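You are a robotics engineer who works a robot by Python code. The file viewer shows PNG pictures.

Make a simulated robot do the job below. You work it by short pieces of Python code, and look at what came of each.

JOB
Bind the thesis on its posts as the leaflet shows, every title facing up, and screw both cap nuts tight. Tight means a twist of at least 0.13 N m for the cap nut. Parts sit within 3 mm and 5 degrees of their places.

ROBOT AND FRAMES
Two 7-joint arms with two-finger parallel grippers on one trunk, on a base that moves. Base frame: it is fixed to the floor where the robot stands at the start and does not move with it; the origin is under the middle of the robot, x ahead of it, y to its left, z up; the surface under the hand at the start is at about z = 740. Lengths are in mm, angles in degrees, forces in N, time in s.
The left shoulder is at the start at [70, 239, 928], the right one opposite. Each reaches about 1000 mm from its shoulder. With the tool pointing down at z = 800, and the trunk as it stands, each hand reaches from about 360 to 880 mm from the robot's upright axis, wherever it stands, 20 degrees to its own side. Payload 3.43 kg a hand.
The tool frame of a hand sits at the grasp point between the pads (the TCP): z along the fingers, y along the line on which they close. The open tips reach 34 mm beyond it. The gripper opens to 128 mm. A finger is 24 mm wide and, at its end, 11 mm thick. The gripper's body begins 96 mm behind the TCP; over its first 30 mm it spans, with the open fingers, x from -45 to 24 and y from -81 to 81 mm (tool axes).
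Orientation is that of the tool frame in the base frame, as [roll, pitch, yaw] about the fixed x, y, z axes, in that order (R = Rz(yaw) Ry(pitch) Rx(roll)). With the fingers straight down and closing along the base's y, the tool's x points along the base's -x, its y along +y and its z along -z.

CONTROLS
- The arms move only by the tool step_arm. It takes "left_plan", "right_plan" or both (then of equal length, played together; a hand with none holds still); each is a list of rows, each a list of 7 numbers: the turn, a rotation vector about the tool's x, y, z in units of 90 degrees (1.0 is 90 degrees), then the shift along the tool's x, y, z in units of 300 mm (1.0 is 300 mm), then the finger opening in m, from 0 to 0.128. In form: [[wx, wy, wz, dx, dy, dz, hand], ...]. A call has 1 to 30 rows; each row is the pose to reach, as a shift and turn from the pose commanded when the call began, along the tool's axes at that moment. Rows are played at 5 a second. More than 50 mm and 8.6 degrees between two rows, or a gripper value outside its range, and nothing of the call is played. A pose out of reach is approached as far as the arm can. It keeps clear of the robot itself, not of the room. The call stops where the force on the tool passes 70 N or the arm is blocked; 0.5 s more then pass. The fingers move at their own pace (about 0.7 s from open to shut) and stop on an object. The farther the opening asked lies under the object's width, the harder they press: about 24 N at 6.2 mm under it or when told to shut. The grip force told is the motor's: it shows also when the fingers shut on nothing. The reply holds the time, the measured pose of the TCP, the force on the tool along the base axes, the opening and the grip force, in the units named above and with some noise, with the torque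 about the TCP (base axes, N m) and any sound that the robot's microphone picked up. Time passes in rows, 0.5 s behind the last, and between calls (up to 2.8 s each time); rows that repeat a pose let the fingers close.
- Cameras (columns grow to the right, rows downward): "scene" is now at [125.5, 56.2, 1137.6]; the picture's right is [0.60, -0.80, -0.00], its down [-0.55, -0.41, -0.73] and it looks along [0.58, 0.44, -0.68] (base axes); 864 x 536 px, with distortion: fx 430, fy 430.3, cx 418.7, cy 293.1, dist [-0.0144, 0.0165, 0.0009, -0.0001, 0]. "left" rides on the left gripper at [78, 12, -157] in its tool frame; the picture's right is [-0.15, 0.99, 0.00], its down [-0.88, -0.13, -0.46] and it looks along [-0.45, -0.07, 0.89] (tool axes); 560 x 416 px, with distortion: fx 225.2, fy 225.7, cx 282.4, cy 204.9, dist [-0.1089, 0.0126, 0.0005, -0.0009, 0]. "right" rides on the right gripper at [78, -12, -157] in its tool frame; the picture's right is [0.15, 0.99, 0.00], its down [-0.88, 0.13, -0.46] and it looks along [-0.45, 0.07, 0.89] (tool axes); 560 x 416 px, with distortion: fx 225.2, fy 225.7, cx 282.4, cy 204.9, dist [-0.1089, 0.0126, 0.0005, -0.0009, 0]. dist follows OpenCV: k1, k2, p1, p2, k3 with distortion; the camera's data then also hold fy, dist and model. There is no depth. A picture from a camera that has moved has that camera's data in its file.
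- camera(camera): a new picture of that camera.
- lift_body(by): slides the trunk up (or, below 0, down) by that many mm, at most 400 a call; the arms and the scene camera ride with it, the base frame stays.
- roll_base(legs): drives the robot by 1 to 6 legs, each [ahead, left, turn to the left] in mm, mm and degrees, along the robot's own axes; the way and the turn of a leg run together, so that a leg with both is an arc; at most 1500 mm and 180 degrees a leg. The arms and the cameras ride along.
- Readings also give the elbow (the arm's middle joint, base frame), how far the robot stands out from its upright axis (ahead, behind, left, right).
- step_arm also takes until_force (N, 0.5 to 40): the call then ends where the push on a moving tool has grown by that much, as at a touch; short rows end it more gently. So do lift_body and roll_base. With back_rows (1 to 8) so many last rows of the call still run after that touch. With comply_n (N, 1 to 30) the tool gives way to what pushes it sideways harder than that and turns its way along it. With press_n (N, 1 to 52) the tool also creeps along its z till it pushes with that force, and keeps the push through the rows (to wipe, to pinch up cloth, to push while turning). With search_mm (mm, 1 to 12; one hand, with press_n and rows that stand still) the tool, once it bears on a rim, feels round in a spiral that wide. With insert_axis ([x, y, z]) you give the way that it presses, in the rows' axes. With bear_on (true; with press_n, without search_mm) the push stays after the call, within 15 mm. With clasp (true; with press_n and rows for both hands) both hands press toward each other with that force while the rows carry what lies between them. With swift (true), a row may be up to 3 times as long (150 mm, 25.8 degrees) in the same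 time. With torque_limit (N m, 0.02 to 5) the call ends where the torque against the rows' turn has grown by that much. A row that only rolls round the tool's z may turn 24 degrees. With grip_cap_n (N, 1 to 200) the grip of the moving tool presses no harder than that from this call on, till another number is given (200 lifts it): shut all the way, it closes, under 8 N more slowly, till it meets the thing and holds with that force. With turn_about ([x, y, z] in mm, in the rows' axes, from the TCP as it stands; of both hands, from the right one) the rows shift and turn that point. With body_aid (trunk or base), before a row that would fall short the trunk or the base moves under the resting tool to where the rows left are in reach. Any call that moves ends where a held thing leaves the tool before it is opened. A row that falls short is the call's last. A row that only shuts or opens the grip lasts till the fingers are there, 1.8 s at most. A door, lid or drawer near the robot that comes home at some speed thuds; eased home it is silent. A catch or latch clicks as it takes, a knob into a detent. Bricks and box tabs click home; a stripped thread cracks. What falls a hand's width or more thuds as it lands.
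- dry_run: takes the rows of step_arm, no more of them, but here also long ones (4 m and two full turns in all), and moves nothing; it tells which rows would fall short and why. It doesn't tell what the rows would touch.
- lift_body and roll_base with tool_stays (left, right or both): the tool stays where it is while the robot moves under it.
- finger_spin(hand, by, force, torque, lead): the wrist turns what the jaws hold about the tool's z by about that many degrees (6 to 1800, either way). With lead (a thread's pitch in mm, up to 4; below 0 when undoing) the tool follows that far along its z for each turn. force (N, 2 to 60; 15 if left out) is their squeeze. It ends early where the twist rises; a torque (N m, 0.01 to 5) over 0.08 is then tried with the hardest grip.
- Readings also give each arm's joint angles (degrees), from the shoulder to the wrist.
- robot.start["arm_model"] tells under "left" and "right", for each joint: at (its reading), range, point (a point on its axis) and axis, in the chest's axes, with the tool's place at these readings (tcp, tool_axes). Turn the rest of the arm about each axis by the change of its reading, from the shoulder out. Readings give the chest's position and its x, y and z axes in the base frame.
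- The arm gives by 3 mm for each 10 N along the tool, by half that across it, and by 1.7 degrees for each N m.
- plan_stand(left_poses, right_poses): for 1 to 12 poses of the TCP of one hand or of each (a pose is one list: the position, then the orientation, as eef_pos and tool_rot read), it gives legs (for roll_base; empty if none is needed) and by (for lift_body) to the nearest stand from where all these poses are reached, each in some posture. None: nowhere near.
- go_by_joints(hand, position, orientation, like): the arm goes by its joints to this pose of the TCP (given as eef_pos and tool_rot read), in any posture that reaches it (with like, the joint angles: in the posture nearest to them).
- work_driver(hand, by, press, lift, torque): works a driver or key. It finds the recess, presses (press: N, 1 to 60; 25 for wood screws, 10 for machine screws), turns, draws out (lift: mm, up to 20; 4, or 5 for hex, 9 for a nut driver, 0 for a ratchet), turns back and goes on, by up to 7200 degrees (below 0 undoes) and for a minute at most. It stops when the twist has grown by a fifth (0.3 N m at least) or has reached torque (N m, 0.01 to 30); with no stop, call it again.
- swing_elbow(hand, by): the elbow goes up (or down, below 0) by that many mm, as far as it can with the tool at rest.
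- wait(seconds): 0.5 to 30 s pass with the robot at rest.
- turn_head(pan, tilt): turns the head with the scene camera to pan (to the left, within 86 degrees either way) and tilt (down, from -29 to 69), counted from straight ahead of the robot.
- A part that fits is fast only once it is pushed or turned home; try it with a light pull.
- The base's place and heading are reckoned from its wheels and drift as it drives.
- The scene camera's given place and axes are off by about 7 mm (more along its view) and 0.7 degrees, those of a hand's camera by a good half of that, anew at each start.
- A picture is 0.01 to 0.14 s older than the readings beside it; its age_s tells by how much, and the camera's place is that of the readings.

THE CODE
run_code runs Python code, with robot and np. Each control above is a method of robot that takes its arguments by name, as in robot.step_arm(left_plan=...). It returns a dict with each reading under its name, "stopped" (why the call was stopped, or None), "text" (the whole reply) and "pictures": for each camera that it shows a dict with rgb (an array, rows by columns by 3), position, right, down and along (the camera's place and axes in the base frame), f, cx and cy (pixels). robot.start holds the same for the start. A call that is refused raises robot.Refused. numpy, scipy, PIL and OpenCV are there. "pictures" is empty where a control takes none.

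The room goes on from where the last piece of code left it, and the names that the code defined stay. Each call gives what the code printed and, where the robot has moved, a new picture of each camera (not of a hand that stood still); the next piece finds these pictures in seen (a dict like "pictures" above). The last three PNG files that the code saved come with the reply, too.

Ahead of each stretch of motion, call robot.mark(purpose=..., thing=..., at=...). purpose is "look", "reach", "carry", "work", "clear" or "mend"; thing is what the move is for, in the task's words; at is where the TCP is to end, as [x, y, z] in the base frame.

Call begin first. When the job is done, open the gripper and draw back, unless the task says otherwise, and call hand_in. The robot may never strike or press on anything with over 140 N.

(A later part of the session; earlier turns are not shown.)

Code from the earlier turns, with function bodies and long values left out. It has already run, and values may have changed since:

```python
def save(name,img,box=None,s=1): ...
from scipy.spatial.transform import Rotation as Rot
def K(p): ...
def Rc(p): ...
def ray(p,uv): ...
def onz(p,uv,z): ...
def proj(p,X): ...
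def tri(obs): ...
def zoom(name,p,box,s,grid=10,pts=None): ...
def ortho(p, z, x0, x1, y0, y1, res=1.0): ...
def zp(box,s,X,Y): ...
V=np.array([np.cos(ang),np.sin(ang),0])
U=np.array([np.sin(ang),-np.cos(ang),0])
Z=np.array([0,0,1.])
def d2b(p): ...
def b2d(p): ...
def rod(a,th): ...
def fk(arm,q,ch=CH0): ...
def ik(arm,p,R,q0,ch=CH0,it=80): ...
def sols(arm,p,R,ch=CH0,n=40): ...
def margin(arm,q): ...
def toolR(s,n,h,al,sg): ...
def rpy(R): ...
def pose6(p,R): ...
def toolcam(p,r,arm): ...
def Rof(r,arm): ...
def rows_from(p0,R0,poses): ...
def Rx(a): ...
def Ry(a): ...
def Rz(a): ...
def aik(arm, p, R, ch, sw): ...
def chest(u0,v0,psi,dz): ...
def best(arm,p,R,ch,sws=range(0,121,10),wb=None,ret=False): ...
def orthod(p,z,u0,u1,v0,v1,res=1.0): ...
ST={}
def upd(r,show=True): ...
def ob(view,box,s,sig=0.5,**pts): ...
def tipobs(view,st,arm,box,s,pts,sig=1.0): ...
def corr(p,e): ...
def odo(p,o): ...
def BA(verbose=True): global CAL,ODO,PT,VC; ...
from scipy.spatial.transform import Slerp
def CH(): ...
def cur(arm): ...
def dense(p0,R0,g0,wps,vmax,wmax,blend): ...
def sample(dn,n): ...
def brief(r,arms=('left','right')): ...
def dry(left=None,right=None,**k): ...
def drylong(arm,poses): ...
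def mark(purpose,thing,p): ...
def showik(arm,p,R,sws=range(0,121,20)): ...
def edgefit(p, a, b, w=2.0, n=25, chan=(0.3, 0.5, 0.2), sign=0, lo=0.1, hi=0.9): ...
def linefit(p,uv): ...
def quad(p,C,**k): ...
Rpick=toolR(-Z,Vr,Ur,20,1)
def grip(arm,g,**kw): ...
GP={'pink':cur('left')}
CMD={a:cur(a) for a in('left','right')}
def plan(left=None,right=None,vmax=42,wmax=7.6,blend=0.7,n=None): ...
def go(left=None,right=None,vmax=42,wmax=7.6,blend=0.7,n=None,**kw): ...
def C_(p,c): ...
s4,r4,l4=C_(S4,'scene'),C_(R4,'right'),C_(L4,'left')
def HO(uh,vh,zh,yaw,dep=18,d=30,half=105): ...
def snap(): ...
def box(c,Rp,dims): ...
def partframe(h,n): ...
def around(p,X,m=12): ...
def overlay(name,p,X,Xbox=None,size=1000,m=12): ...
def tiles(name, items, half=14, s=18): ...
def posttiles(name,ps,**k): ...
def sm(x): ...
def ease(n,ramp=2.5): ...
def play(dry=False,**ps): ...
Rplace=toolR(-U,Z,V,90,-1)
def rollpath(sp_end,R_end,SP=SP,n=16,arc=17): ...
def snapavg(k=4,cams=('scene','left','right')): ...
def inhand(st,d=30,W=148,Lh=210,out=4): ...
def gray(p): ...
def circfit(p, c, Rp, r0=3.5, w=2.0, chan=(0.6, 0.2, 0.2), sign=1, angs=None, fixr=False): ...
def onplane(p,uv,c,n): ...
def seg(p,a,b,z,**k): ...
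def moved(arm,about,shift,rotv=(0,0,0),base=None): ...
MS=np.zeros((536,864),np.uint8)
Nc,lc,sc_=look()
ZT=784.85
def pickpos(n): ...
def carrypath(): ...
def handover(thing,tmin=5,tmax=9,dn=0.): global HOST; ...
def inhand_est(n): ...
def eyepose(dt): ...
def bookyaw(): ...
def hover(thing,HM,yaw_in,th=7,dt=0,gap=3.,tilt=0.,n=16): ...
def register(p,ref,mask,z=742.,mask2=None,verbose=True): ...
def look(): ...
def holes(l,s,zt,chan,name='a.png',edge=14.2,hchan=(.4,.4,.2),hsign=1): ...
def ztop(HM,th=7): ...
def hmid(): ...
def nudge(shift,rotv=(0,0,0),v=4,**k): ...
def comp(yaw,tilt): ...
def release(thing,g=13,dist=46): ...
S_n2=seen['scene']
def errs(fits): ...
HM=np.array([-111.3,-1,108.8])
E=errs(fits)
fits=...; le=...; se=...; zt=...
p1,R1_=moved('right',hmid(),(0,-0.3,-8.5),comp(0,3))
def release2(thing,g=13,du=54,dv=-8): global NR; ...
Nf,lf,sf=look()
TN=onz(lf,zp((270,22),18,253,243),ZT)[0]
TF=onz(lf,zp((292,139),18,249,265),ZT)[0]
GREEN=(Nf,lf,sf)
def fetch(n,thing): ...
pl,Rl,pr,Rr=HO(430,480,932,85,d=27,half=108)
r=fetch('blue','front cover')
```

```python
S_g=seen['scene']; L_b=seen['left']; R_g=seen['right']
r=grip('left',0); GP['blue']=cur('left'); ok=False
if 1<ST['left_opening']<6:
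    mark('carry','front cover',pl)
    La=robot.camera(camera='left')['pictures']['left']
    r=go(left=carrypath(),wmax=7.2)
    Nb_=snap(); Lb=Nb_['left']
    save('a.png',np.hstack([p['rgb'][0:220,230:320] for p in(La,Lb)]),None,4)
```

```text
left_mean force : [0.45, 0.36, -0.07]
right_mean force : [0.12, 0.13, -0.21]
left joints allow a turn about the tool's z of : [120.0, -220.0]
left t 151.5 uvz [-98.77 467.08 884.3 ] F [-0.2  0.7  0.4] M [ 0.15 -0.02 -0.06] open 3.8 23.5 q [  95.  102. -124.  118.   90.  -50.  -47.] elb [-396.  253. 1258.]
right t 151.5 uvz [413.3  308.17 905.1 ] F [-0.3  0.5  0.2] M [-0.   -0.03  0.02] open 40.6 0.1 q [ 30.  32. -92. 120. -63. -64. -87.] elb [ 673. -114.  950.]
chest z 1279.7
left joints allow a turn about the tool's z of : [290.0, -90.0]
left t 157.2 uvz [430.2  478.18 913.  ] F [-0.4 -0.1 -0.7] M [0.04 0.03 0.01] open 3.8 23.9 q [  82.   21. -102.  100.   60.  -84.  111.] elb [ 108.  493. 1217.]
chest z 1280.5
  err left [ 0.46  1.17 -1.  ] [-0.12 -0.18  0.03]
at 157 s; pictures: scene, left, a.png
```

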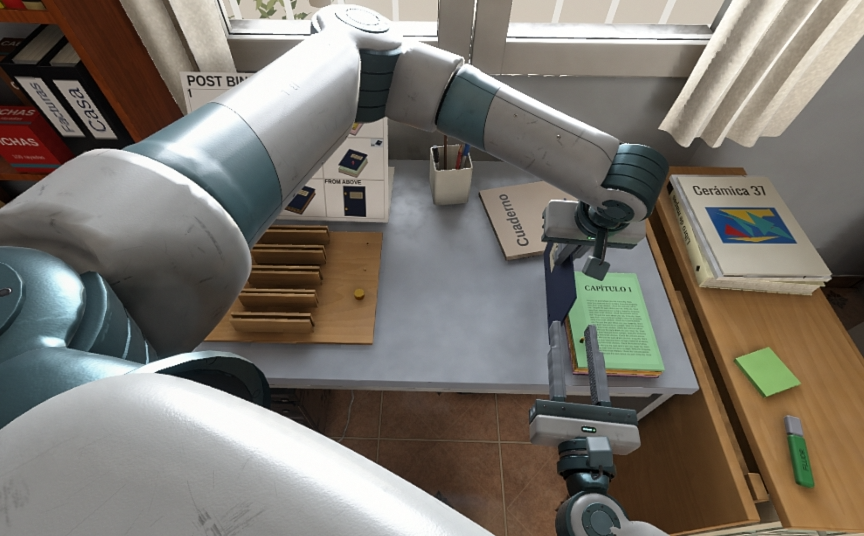

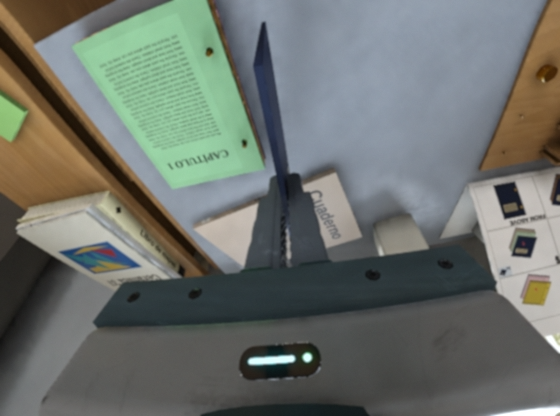

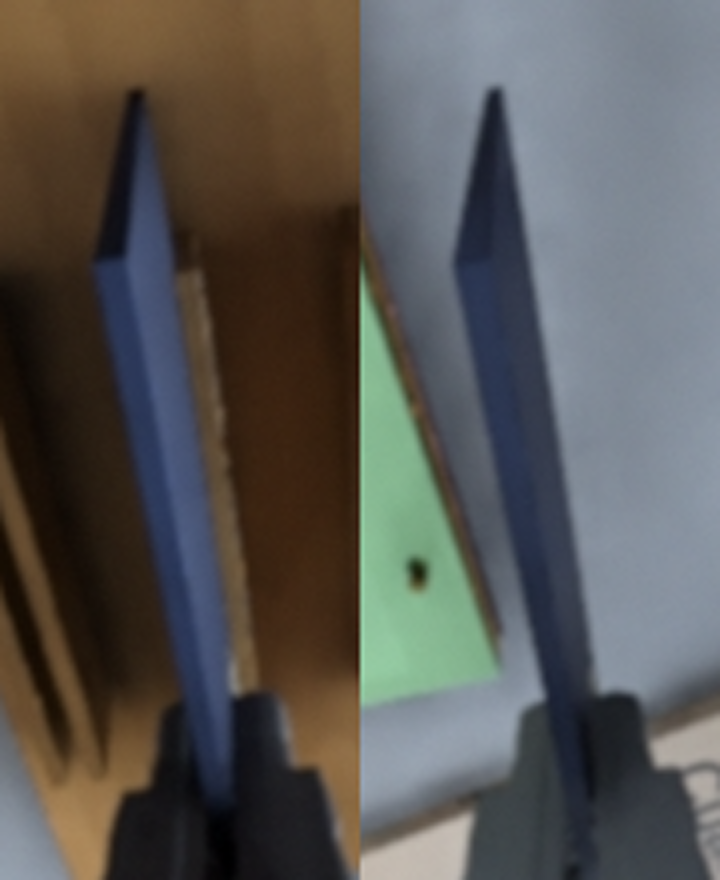

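```python
ok=handover('front cover',tmin=1.5,tmax=5.5,dn=-0.4); print(ok)
if ok:
    HM,RP=inhand_est('blue'); yi=-np.degrees(np.arctan2(RP[0,1],RP[2,1])); print(HM,yi)
    HM=np.array([HM[0]+1.2,-1,HM[2]+0.3])
    r=hover('front cover',HM,yi+0.2,th=4,dt=-1.5,tilt=5,gap=3)
    Ne,le,se=look(); zt=ztop(HM,4); print(zt)
    def bright(p,g=2.5): q=dict(p); q['rgb']=np.clip(p['rgbf']*g,0,255).astype(np.uint8); return q
    fits=holes(bright(le),bright(se),zt,(-.3,-.5,-.2),hchan=(0,-.5,1),edge=15.2)
```

```text
right joints allow a turn about the tool's z of : [360.0, -120.0]
right t 159.7 uvz [420.78 369.88 906.6 ] F [ 0.  -0.6 -0.4] M [ 0.01 -0.02 -0.03] open 25.5 0.1 q [ 34.  27. -90. 113. -58. -61. -86.] elb [663. -69. 956.]
chest z 1281.0
  err right [0.14 1.49 1.6 ] [0.09 0.03 0.1 ]
left_mean force : [0.06, -0.53, -0.72]
right_mean force : [-0.49, 0.16, 0.24]
right joints allow a turn about the tool's z of : [360.0, -120.0]
left t 160.3 uvz [429.61 477.96 913.  ] F [ 1.4  0.2 -1.9] M [0.02 0.04 0.09] open 3.8 24.2 q [  82.   21. -102.  100.   60.  -84.  111.] elb [ 105.  489. 1218.]
right t 160.3 uvz [420.74 369.46 906.7 ] F [-1.2 -0.4  0. ] M [-0.02 -0.03  0.13] open 3.2 24.4 q [ 34.  27. -90. 113. -58. -61. -86.] elb [664. -67. 953.]
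chest z 1281.0
left_mean force : [0.48, -0.09, -0.39]
right_mean force : [-0.31, 0.19, 0.18]
left joints allow a turn about the tool's z of : [290.0, -90.0]
left t 160.9 uvz [429.11 477.94 913.1 ] F [0.2 0.8 0.2] M [-0.03 -0.01 -0.01] open 35.2 0.0 q [  82.   21. -102.  100.   61.  -84.  111.] elb [ 105.  489. 1218.]
right t 160.9 uvz [421.17 370.2  906.1 ] F [-0.4  0.5  0.9] M [-0.13  0.01 -0.01] open 3.2 23.5 q [ 34.  27. -90. 113. -58. -61. -86.] elb [664. -67. 953.]
chest z 1281.0
left joints allow a turn about the tool's z of : [290.0, -80.0]
left t 162.6 uvz [430.61 477.99 978.6 ] F [ 0.9 -0.6  0.4] M [-0.05 -0.    0.02] open 35.2 0.1 q [ 87.  22. -98. 103.  66. -88. 110.] elb [ 102.  499. 1258.]
chest z 1280.0
  err left [ 0.87  0.98 -1.4 ] [-0.21 -0.08  0.17]
True
[-115.72   -0.58  113.13] 0.17229062805857132
every row is in reach [10. 13. 18. 37. 57. 73. 78. 76. 67. 53. 39. 28. 22. 24. 29. 32.]
left joints allow a turn about the tool's z of : [280.0, -120.0]
right joints allow a turn about the tool's z of : [130.0, -260.0]
right t 166.9 uvz [594.72 326.38 798.3 ] F [ 0.4  0.5 -0.1] M [-0.12 -0.08 -0.01] open 3.2 23.9 q [ 23.  41. -74.  94. -94. -36.  41.] elb [ 698. -184.  969.]
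left t 166.9 uvz [506.2  483.72 861.7 ] F [ 0.2 -0.7 -0.4] M [ 0.    0.   -0.01] open 35.2 0.1 q [  77.   11. -101.   82.   60.  -79.  105.] elb [ 172.  458. 1184.]
chest z 1280.6
  err right [-0.44 -0.01 -0.53] [-0.    0.   -0.06]
  err left [ 1.2   0.93 -3.06] [ 0.09 -0.07  0.23]
reg 53 [-0.31 -0.17  0.15 -0.05  0.06 -0.  ] 0.06
reg 69 [ 0.3  -0.05  0.24 -0.02  0.02 -0.02] 0.06
791.3154353760351
hole-post [-0.91 -0.74] (3.5, 0.11)
hole-post [-0.97 -1.47] (3.5, 0.28)
spine: yaw err 0.23 deg, offset 0.64 mm 25
at 167 s; pictures: scene, right, left, a.png
```

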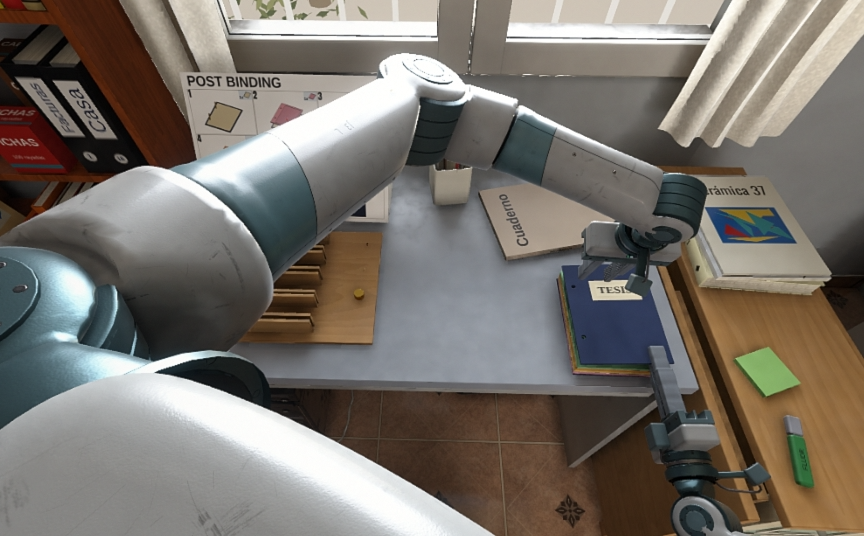

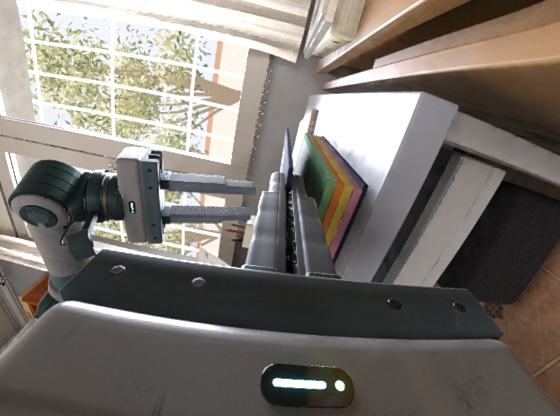

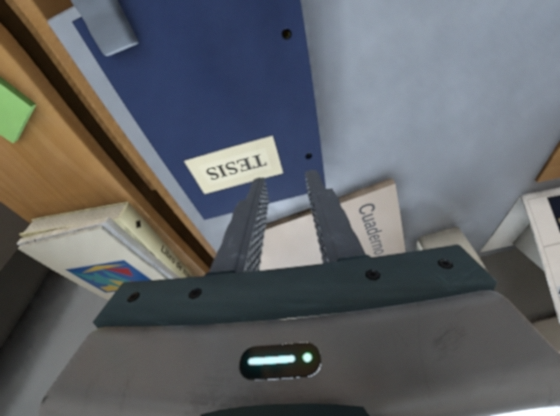

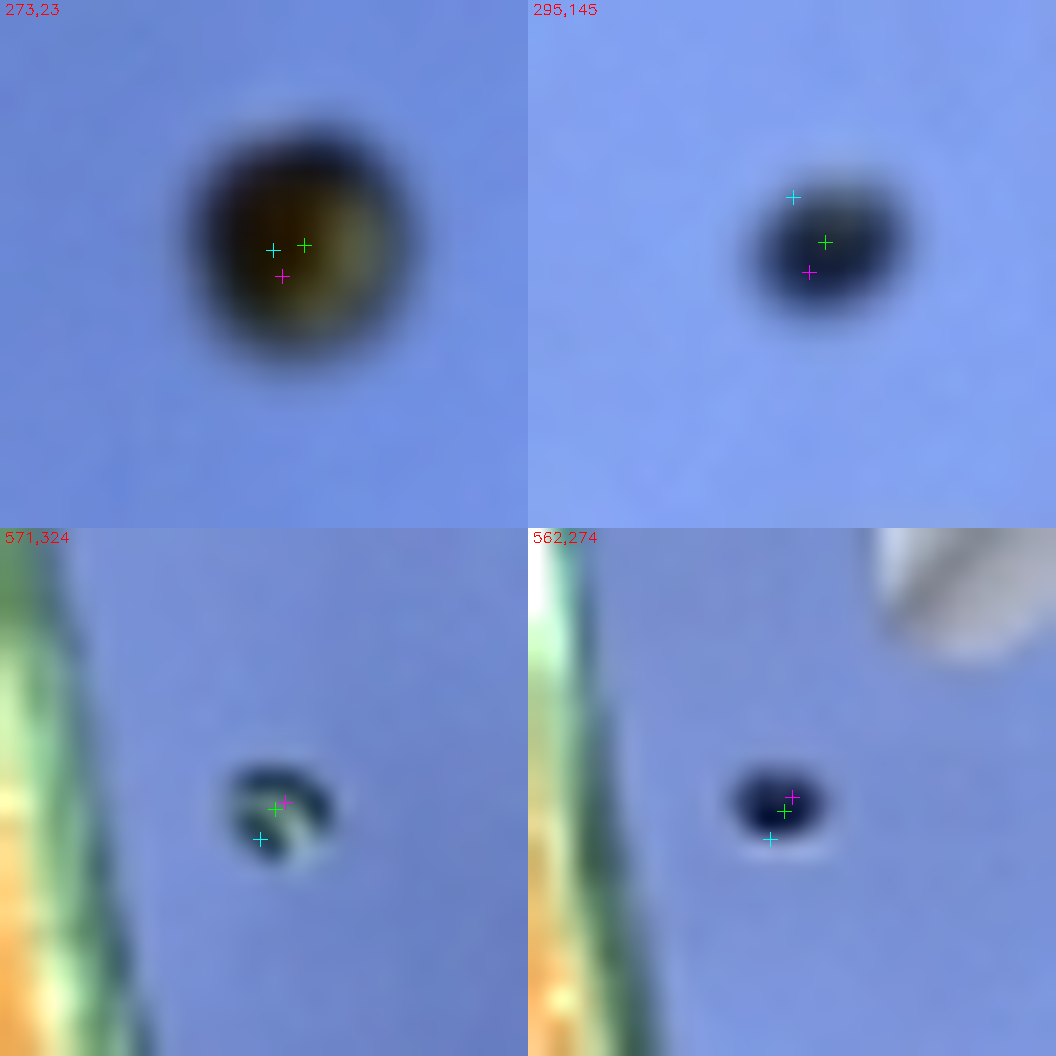

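```python
a=moved('right',hmid(),(0.6,1.0,-0.8)); b=moved('right',hmid(),(0.5,0.9,-9),(0,-1.5,0)); print(b2d(b[0]))
r=go(right=[(*a,0,0.8),(*b,0,2.5)],wmax=1,until_force=2.5,blend=.3)
Ne,le,se=look(); zt=ztop(HM,4); print(zt)
fits=holes(bright(le),bright(se),zt,(-.3,-.5,-.2),hchan=(0,-.5,1),edge=14.2)
```

```text
[595.4  327.29 792.79]
STOPPED: stopped in row 7 (right hand): the force on the tool changed by as much as was asked; the commanded pose now lies on the row's line, as far along as the tool got
right joints allow a turn about the tool's z of : [130.0, -260.0]
stopped in row 7 (right hand) : the force on the tool changed by as much as was asked; the commanded pose now lies on the row's line, as far along as the tool got
right t 169.0 uvz [595.27 327.45 796.2 ] F [-0.6  0.6  0.7] M [-0.01  0.13 -0.04] open 3.5 23.8 q [ 23.  40. -74.  93. -94. -36.  42.] elb [ 698. -182.  968.]
chest z 1280.6
  err right [-0.13  0.17  3.41] [ 0.29  0.9  -0.23]
reg 53 [-0.35  0.01  0.23 -0.03  0.08 -0.01] 0.07
reg 68 [ 0.36 -0.24  0.09 -0.04  0.01 -0.02] 0.06
788.611430591913
hole-post [-0.05  2.  ] (3.5, 0.06)
hole-post [-0.24  2.3 ] (3.5, 0.09)
spine: yaw err 0.14 deg, offset 0.29 mm 25
at 169 s; pictures: scene, a.png
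```

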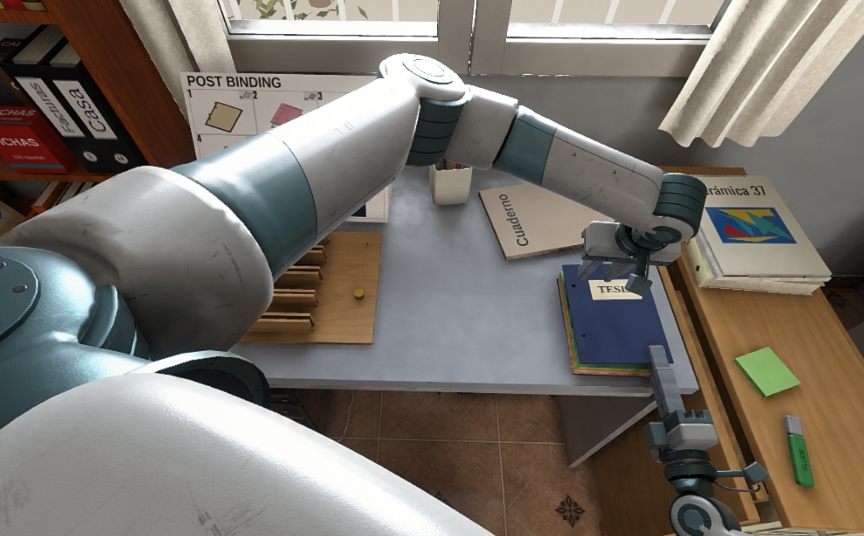

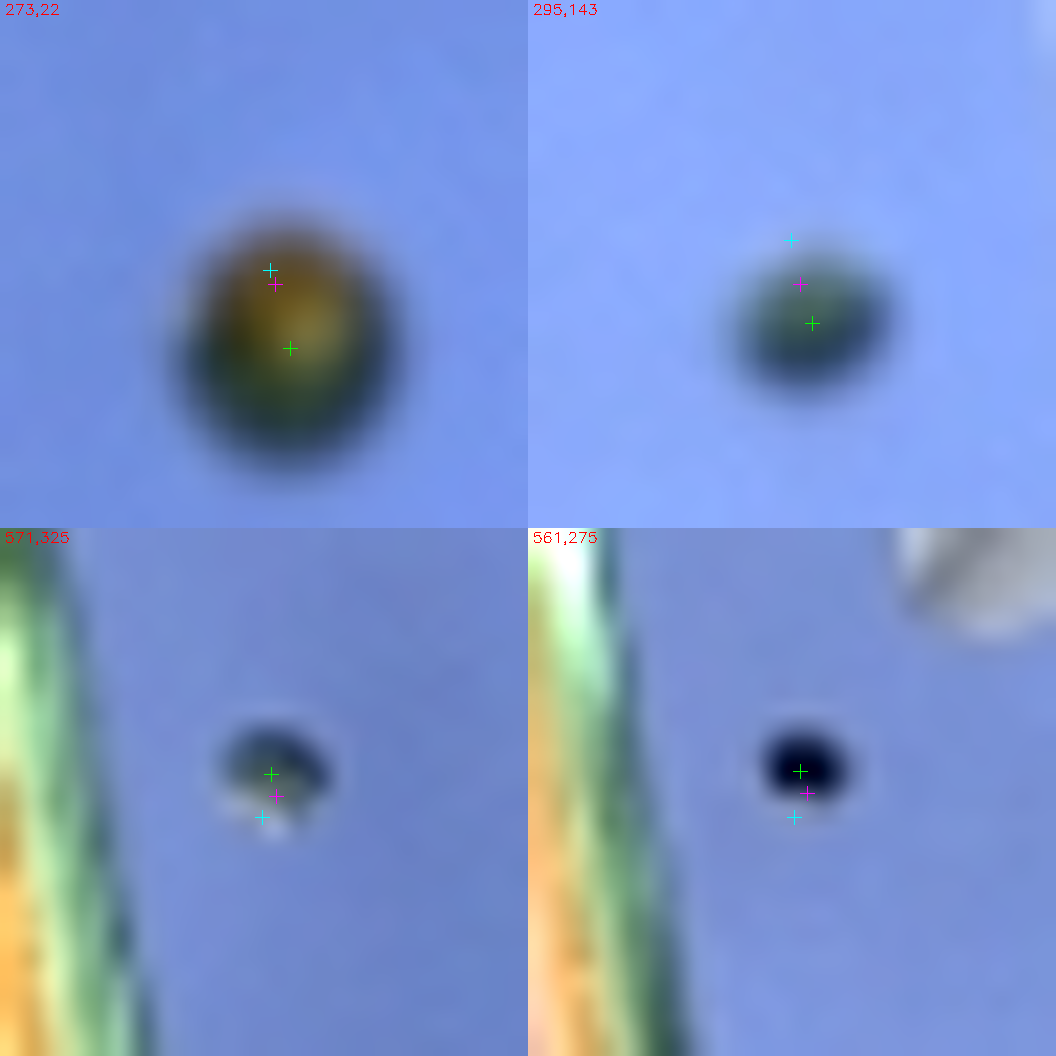

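```python
r=nudge((-0.1,-2.0,0.0),v=1)
Ne,le,se=look(); zt=ztop(HM,4); print(zt)
fits=holes(bright(le),bright(se),zt,(-.3,-.5,-.2),hchan=(0,-.5,1),edge=14.2)
```

```text
right joints allow a turn about the tool's z of : [130.0, -260.0]
right t 170.2 uvz [594.66 327.73 795.3 ] F [ 0.9 -0.   0.2] M [-0.11 -0.07 -0.02] open 3.0 24.4 q [ 23.  41. -74.  93. -94. -36.  41.] elb [ 699. -186.  967.]
chest z 1280.6
  err right [-0.51  2.28 -0.9 ] [-0.41 -0.69  0.16]
reg 54 [-0.5  -0.23  0.07 -0.05  0.09 -0.01] 0.08
reg 70 [ 0.25  0.04  0.31 -0.02  0.02 -0.02] 0.07
785.5308155568223
hole-post [-0.01 -0.55] (3.5, 0.11)
hole-post [-0.14 -0.66] (3.5, 0.18)
spine: yaw err 0.27 deg, offset 0.45 mm 25
at 170 s; pictures: scene, a.png
```

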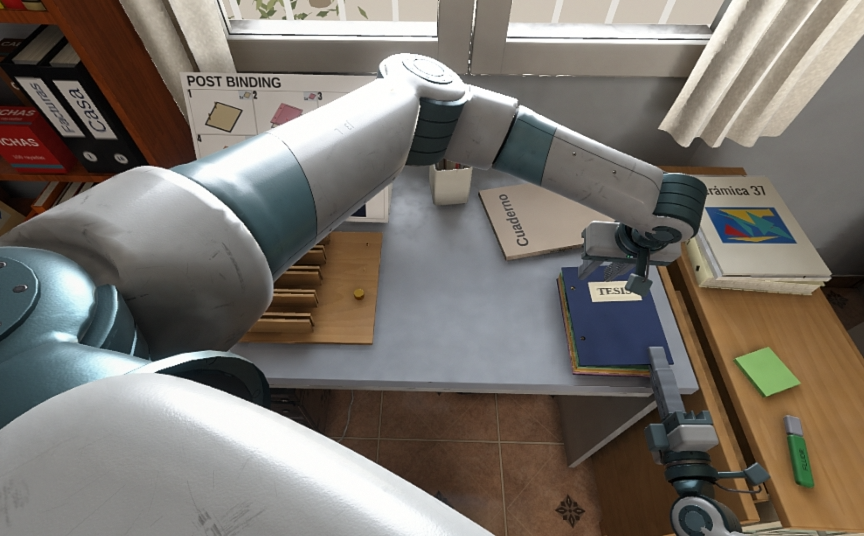

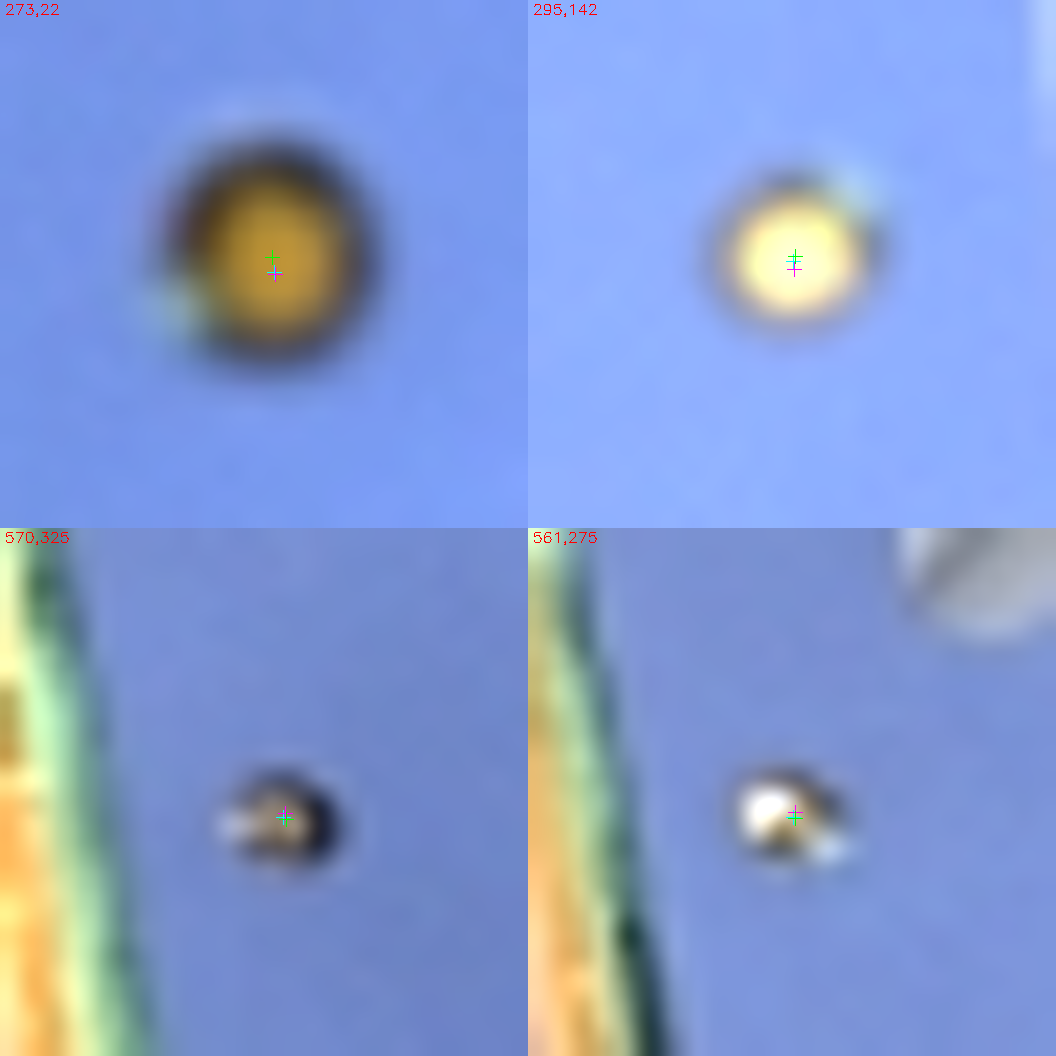

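```python
p,R=cur('right'); CMD['right']=(p-1.0*V,R)
p1,R1_=moved('right',hmid(),(0,0,-6),comp(0,1.2)); print(b2d(p1))
mark('carry','front cover',p1)
r=go(right=[(p1,R1_,0,2.5)],wmax=1,until_force=4)
if not r['stopped']: r=release2('front cover',g=12,du=50,dv=-4)
Nf,lf,sf=look()
tiles('a.png',[(bright(q,1.8),proj(q,PT[t])[0],proj(q,[T])) for q in(lf,sf) for t,T in(('tn',TN),('tf',TF))],half=14,s=18)
save('b.png',np.hstack([p['right']['rgb'][100:290,240:370] for p in(NR,Nf)]),None,5)
```

```text
[594.39 326.73 791.65]
right joints allow a turn about the tool's z of : [130.0, -260.0]
right t 171.4 uvz [593.4  325.31 791.9 ] F [-0.2  0.9  0.4] M [-0.12 -0.04  0.03] open 3.0 24.3 q [ 23.  40. -74.  92. -95. -36.  40.] elb [ 700. -184.  964.]
chest z 1280.6
  err right [-0.99 -1.42  0.25] [-0.01  0.3  -0.  ]
left_mean force : [-0.24, 0.03, 0.07]
right_mean force : [-0.25, 0.23, -0.4]
right joints allow a turn about the tool's z of : [130.0, -260.0]
left t 172.2 uvz [506.13 483.8  861.8 ] F [-0.6  0.1  0.1] M [ 0.02 -0.02 -0.01] open 35.2 0.1 q [  77.   11. -101.   82.   60.  -79.  105.] elb [ 175.  463. 1184.]
right t 172.2 uvz [593.23 325.04 791.5 ] F [-1.5  0.1 -0.8] M [-0.   -0.01 -0.04] open 12.7 0.1 q [ 23.  40. -74.  92. -96. -37.  41.] elb [ 693. -185.  966.]
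chest z 1280.6
right joints allow a turn about the tool's z of : [120.0, -260.0]
right t 174.3 uvz [643.29 322.31 792.4 ] F [-0.4  0.   0.3] M [-0.03  0.   -0.03] open 12.6 0.0 q [  26.   43.  -75.   89. -100.  -37.   51.] elb [ 715. -184.  986.]
chest z 1280.6
  err right [-1.1  -0.43  0.75] [0.39 0.3  0.05]
reg 53 [-0.44 -0.15  0.16 -0.04  0.08 -0.  ] 0.06
reg 67 [ 0.18  0.05  0.34 -0.02  0.03 -0.03] 0.06
at 174 s; pictures: scene, right, a.png, b.png
```

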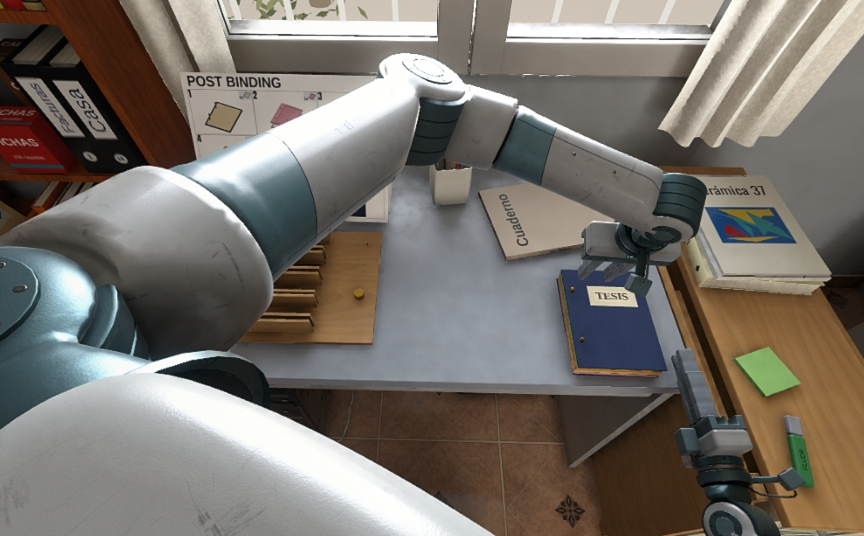

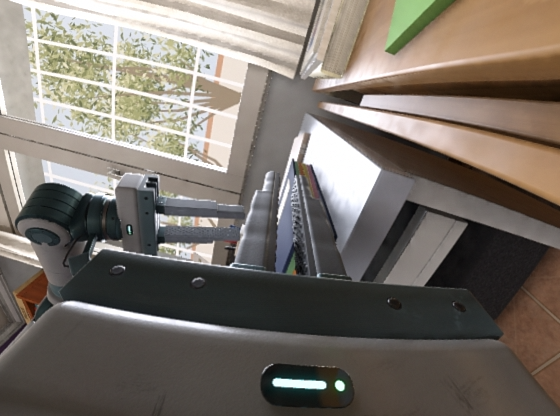

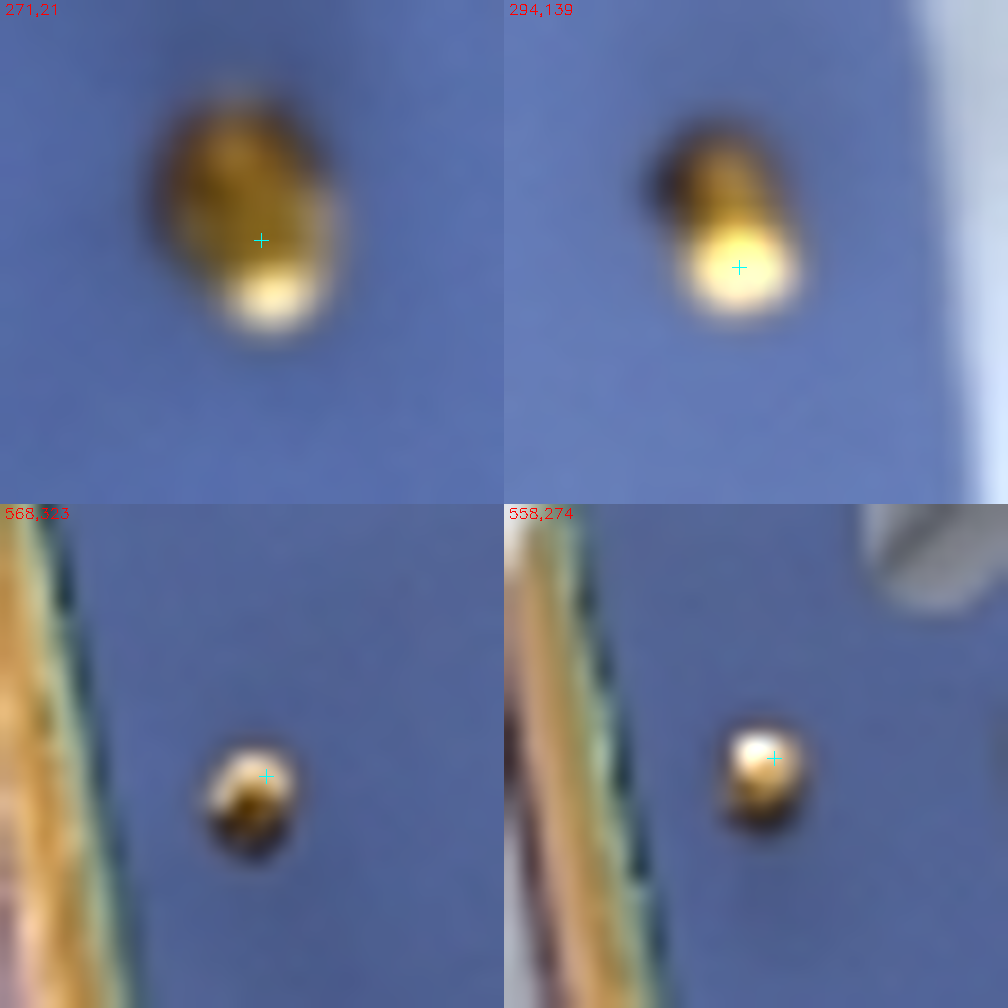

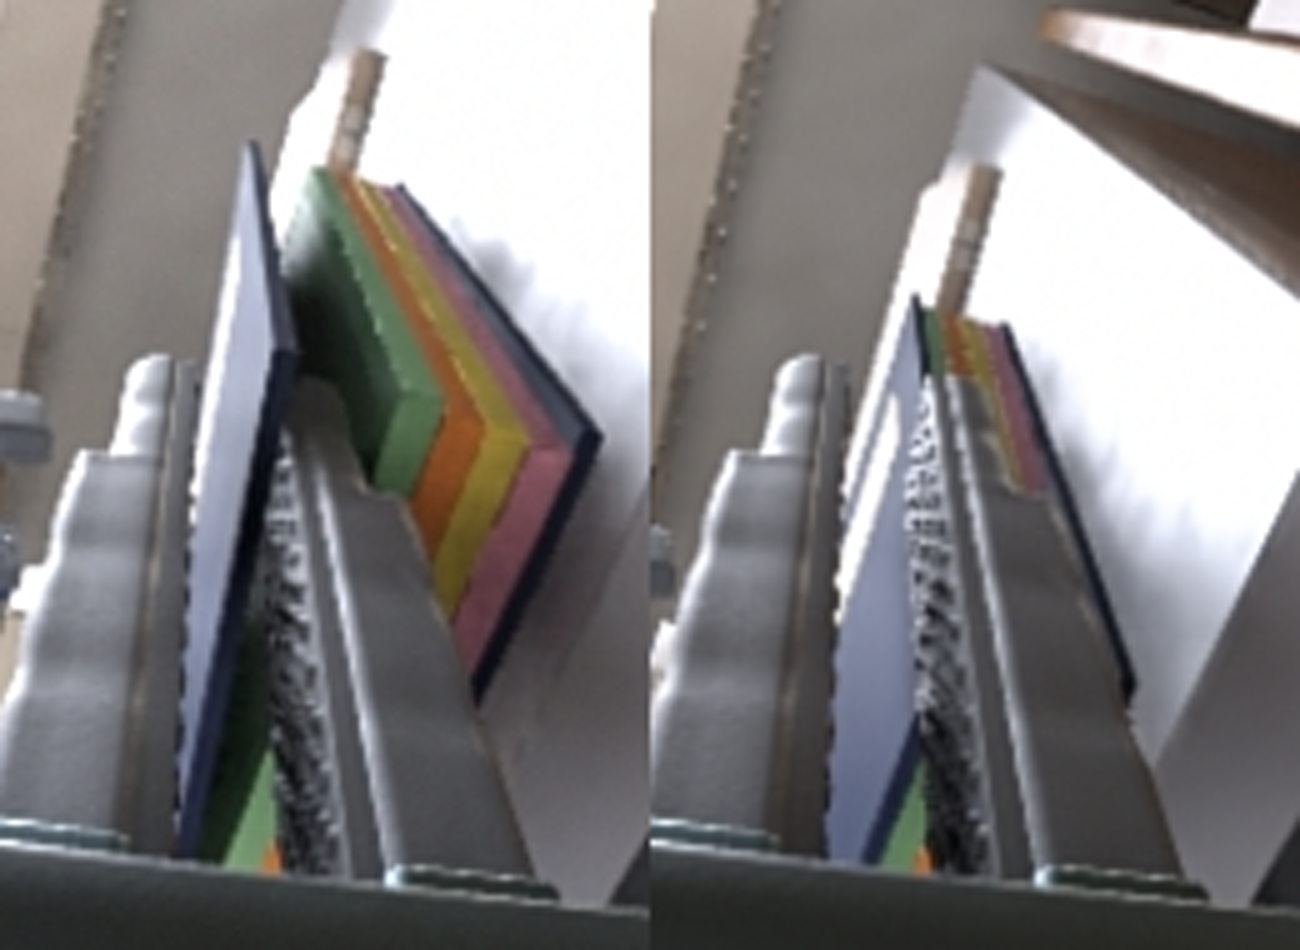

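```python
TN=onz(lf,zp((271,21),18,265,250),ZT)[0]; TF=onz(lf,zp((294,139),18,238,270),ZT)[0]
print(b2d(TN),b2d(TF),np.linalg.norm(TF-TN),bookyaw()); REF={'left':lf,'scene':sf}; COVER=(Nf,lf,sf)
hb=(TF-TN)/np.linalg.norm(TF-TN); Rb=partframe(hb,Z); O=(TN+TF)/2
def rel(p,z,chan,W,Lh,ed,w=4,sides=(0,1,2,3),rng={}):
    c=O+Rb@np.array([W/2-ed,0,0]); c[2]=z; B=box(c,Rb,(W,Lh,0))[:4]
    for i in sides:
        lo,hi=rng.get(i,(.1,.9)); e=edgefit(p,B[i],B[(i+1)%4],w=w,chan=chan,sign=1,lo=lo,hi=hi); Q=(onz(p,e[:,:2],z)-O)@Rb
        j=i%2; k=np.polyfit(Q[:,j]-(W/2-ed)*(j==0),Q[:,1-j],1); print(['head','fore','tail','spine'][i],'yaw %.2f at %.2f'%(np.degrees(k[0])*(1 if j==0 else -1),k[1]),len(e))
print('green, scene'); rel(register(C_(S_g,'scene'),sf,MS),772.3,(-.5,1,-.5),152,210,14,w=2.5,sides=(0,1))
print('green, left'); rel(GREEN[1],772.3,(0,1,-1),152,210,14,w=6,sides=(1,3),rng={1:(.05,.6),3:(.2,.85)})
print('cover, left'); rel(lf,776.3,(-.4,-.4,-.2),154,215,14,w=6,sides=(1,3),rng={1:(.05,.6),3:(.2,.85)})
pr_=C_(NR['right'],'right')
cs=[O+Rb@np.array([138,-105,0])+Z*(z-O[2]) for z in(751.3,758.3,765.3,772.3)]+[O+Rb@np.array([140,-107.5,744.3-O[2]])]
zoom('a.png',NR['right'],(300,125,370,215),12,pts=proj(pr_,cs))
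zoom('b.png',Nf['scene'],(546,260,680,385),9)
```

```text
[481.19 386.61 784.85] [482.15 496.16 784.85] 109.55020816761443 -0.49860245161253386
green, scene
reg 46 [ 0.4  -0.23  0.09 -0.05  0.   -0.02] 0.05
head yaw -0.05 at 104.82 25
fore yaw -0.09 at 138.98 25
green, left
fore yaw -0.19 at 138.37 25
spine yaw -0.20 at -13.61 25
cover, left
fore yaw -0.17 at 140.78 25
spine yaw -0.17 at -13.28 25
at 174 s; pictures: a.png, b.png
```

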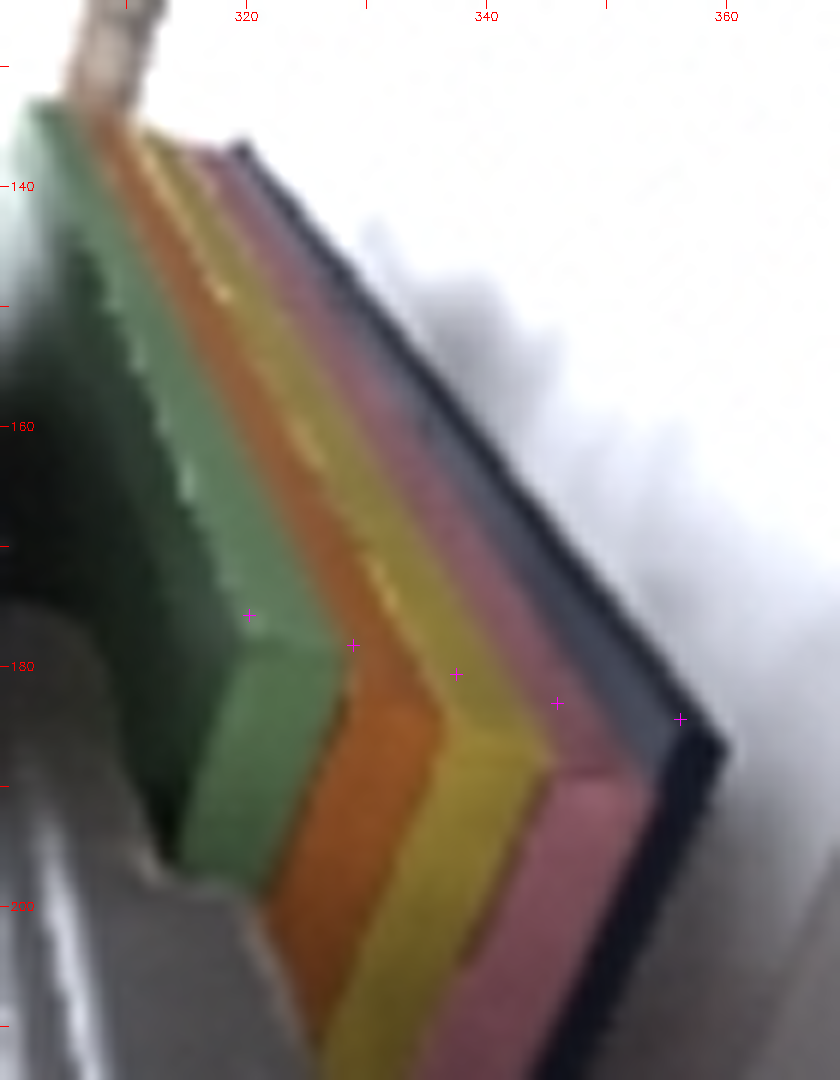

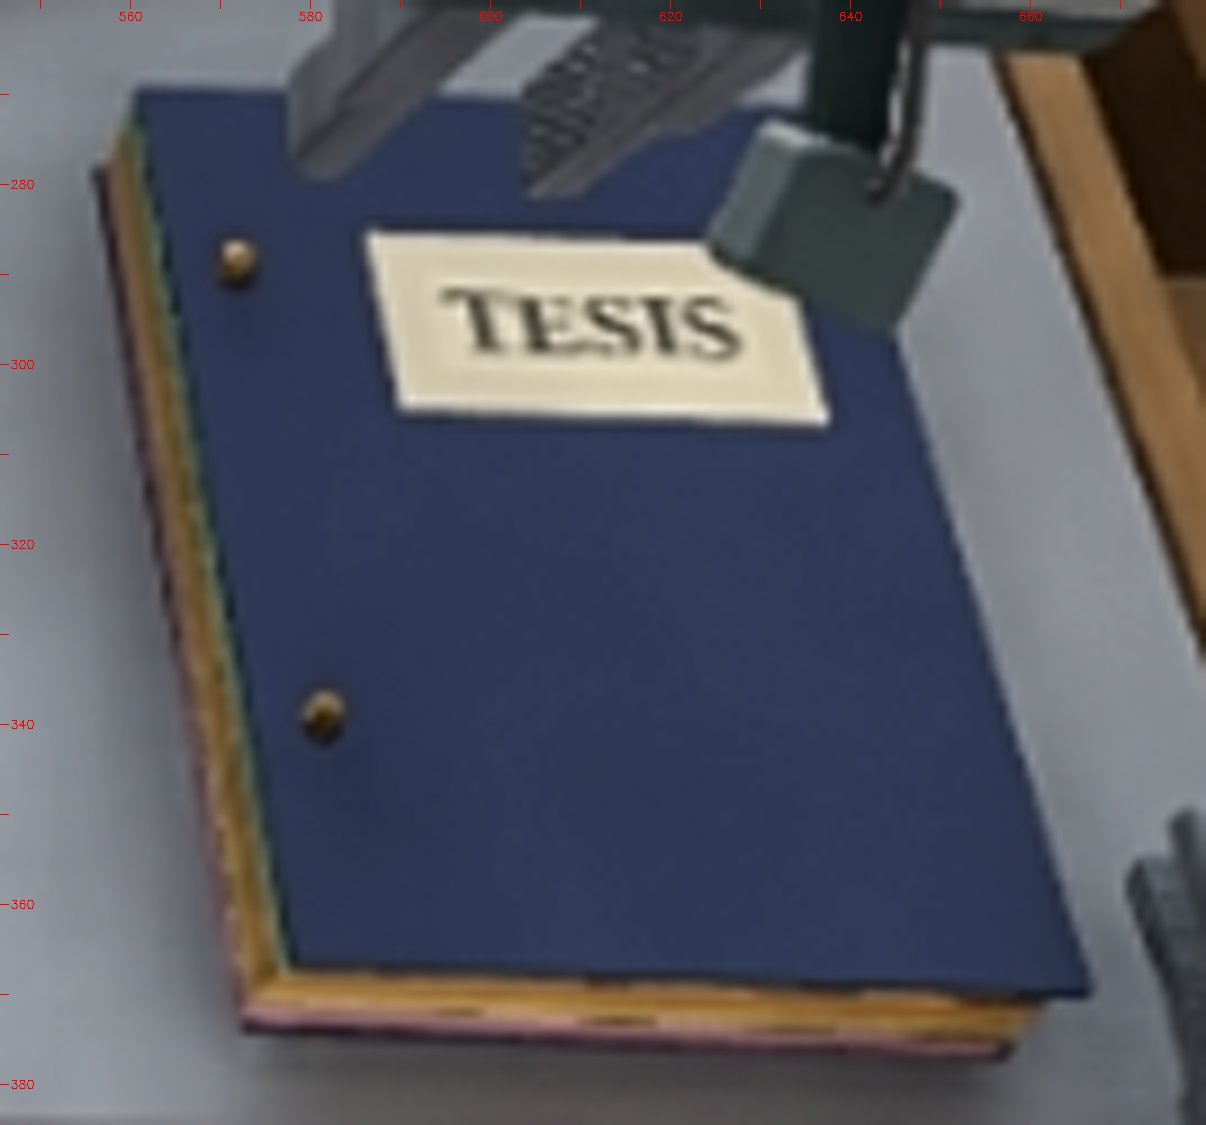

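```python
keep=(hb,Rb,O)
def setbook(a,b):
    global hb,Rb,O
    a,b=d2b(a),d2b(b); hb=(b-a)/np.linalg.norm(b-a); Rb=partframe(hb,Z); O=(a+b)/2
setbook([483.15,371.37,ZT],[488.91,480.6,ZT]); print('pink'); rel(lc,751.3,(1,-1,0),152,210,14,w=7,sides=(0,1,3),rng={1:(.05,.6),3:(.3,.9)})
setbook([479.68,382.01,ZT],[482.73,491.69,ZT]); print('yellow'); sy=register(C_(S_n2,'scene'),sf,MS); rel(sy,758.3,(.5,.5,-1),152,210,14,w=3,sides=(0,1))
hb,Rb,O=keep
sg=register(C_(S_g,'scene'),sf,MS)
n2=onz(VC['L1'],zp((155,0),5,1073,153),PT['n1'][2])[0]; print(b2d(n2),b2d(PT['n1']))
def ring(c,r=10,k=8): return [c+r*(np.cos(a)*U+np.sin(a)*V) for a in np.arange(k)*2*np.pi/k]
ps=[(sg,n2),(VC['L1'],n2),(sg,PT['n1']),(VC['S0'],PT['n1']),(C_(R_g,'right'),PT['n1']),(l4,PT['n1'])]
tiles('a.png',[(p,proj(p,c-4*Z)[0],proj(p,ring(c)+[c-13*Z])) for p,c in ps],half=15,s=15)
```

```text
pink
head yaw -0.54 at 104.82 25
fore yaw -0.84 at 137.87 25
spine yaw -0.59 at -14.24 25
yellow
reg 49 [ 0.35  0.22  0.19 -0.02  0.   -0.03] 0.05
head yaw -0.54 at 104.83 25
fore yaw -0.56 at 138.14 25
reg 46 [ 0.4  -0.23  0.09 -0.05  0.   -0.02] 0.05
[-258.23  515.04  761.38] [ 60.54 489.47 761.38]
at 174 s; pictures: a.png
```

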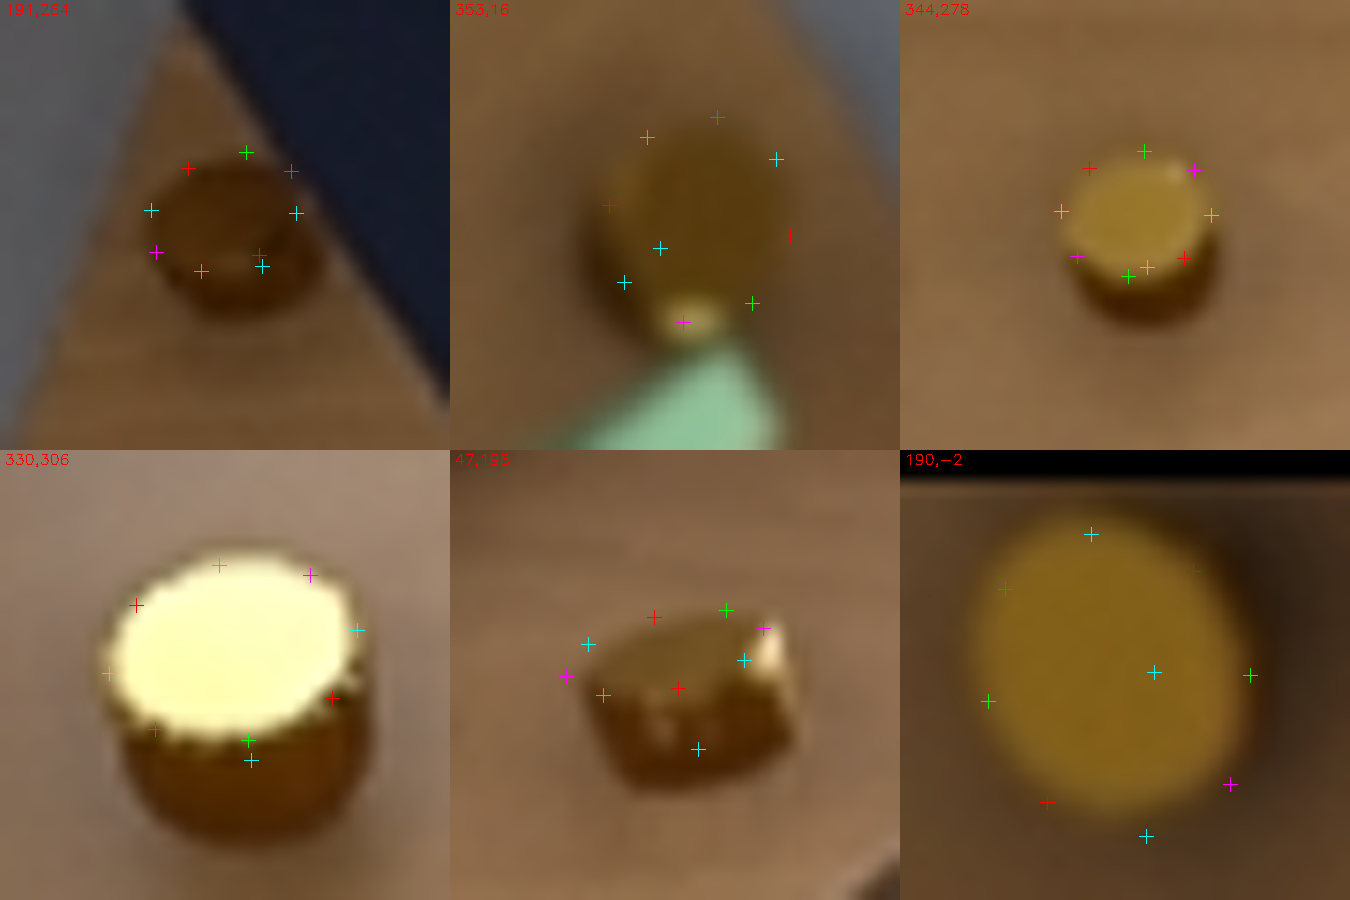

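```python
def Rdown(yaw): h=Rz(np.radians(yaw))@U; return toolR(-Z,np.cross(Z,h),h,0,1)
RN=Rdown(35); n1=d2b([60.3,489.2,761.2])
pn=n1.copy(); pn[2]=785
pR,RR=CMD['right']; pL,RL=CMD['left']
Lw=[(d2b([110,489,850]),RN,40),(pn+28*Z,RN,40,30)]
Rw=[(pR+22*Z-20*V,RR,20),(d2b([575,292,815]),Rplace,52)]
dry(left=Lw,right=Rw)
drylong('left',[(pn,RN,40),(pn+55*Z,RN,0),(np.r_[TF[:2],825],RN,0),(np.r_[TF[:2],820],Rdown(-60),0),(np.r_[TF[:2],820],Rdown(-140),0),(np.r_[TF[:2],850],Rdown(-60),0),(np.r_[n2[:2],850],RN,0),(np.r_[n2[:2],785],RN,0),(np.r_[TN[:2],825],RN,0)])
mark('reach','cap nut',pn)
r=go(left=Lw,right=Rw)
```

```text
14 rows: every row is in reach
every row is in reach
left joints allow a turn about the tool's z of : [210.0, -140.0]
right joints allow a turn about the tool's z of : [130.0, -260.0]
left t 178.6 uvz [ 61.87 489.6  808.8 ] F [-0.1  0.2  0. ] M [ 0.02 -0.02  0.  ] open 38.5 0.0 q [  78.   66. -115.  115.   68.  -60.   33.] elb [-225.  442. 1224.]
right t 178.6 uvz [573.96 291.08 815.9 ] F [-0.4 -0.   0. ] M [-0.02 -0.02 -0.02] open 52.3 0.1 q [ 19.  44. -73. 101. -92. -37.  41.] elb [ 705. -217.  975.]
chest z 1281.3
  err left [ 1.57  0.4  -4.2 ] [ 0.09 -0.3   0.3 ]
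  err right [-1.04 -0.93  0.9 ] [ 0.2 -0.   0. ]
at 179 s; pictures: scene, right, left
```

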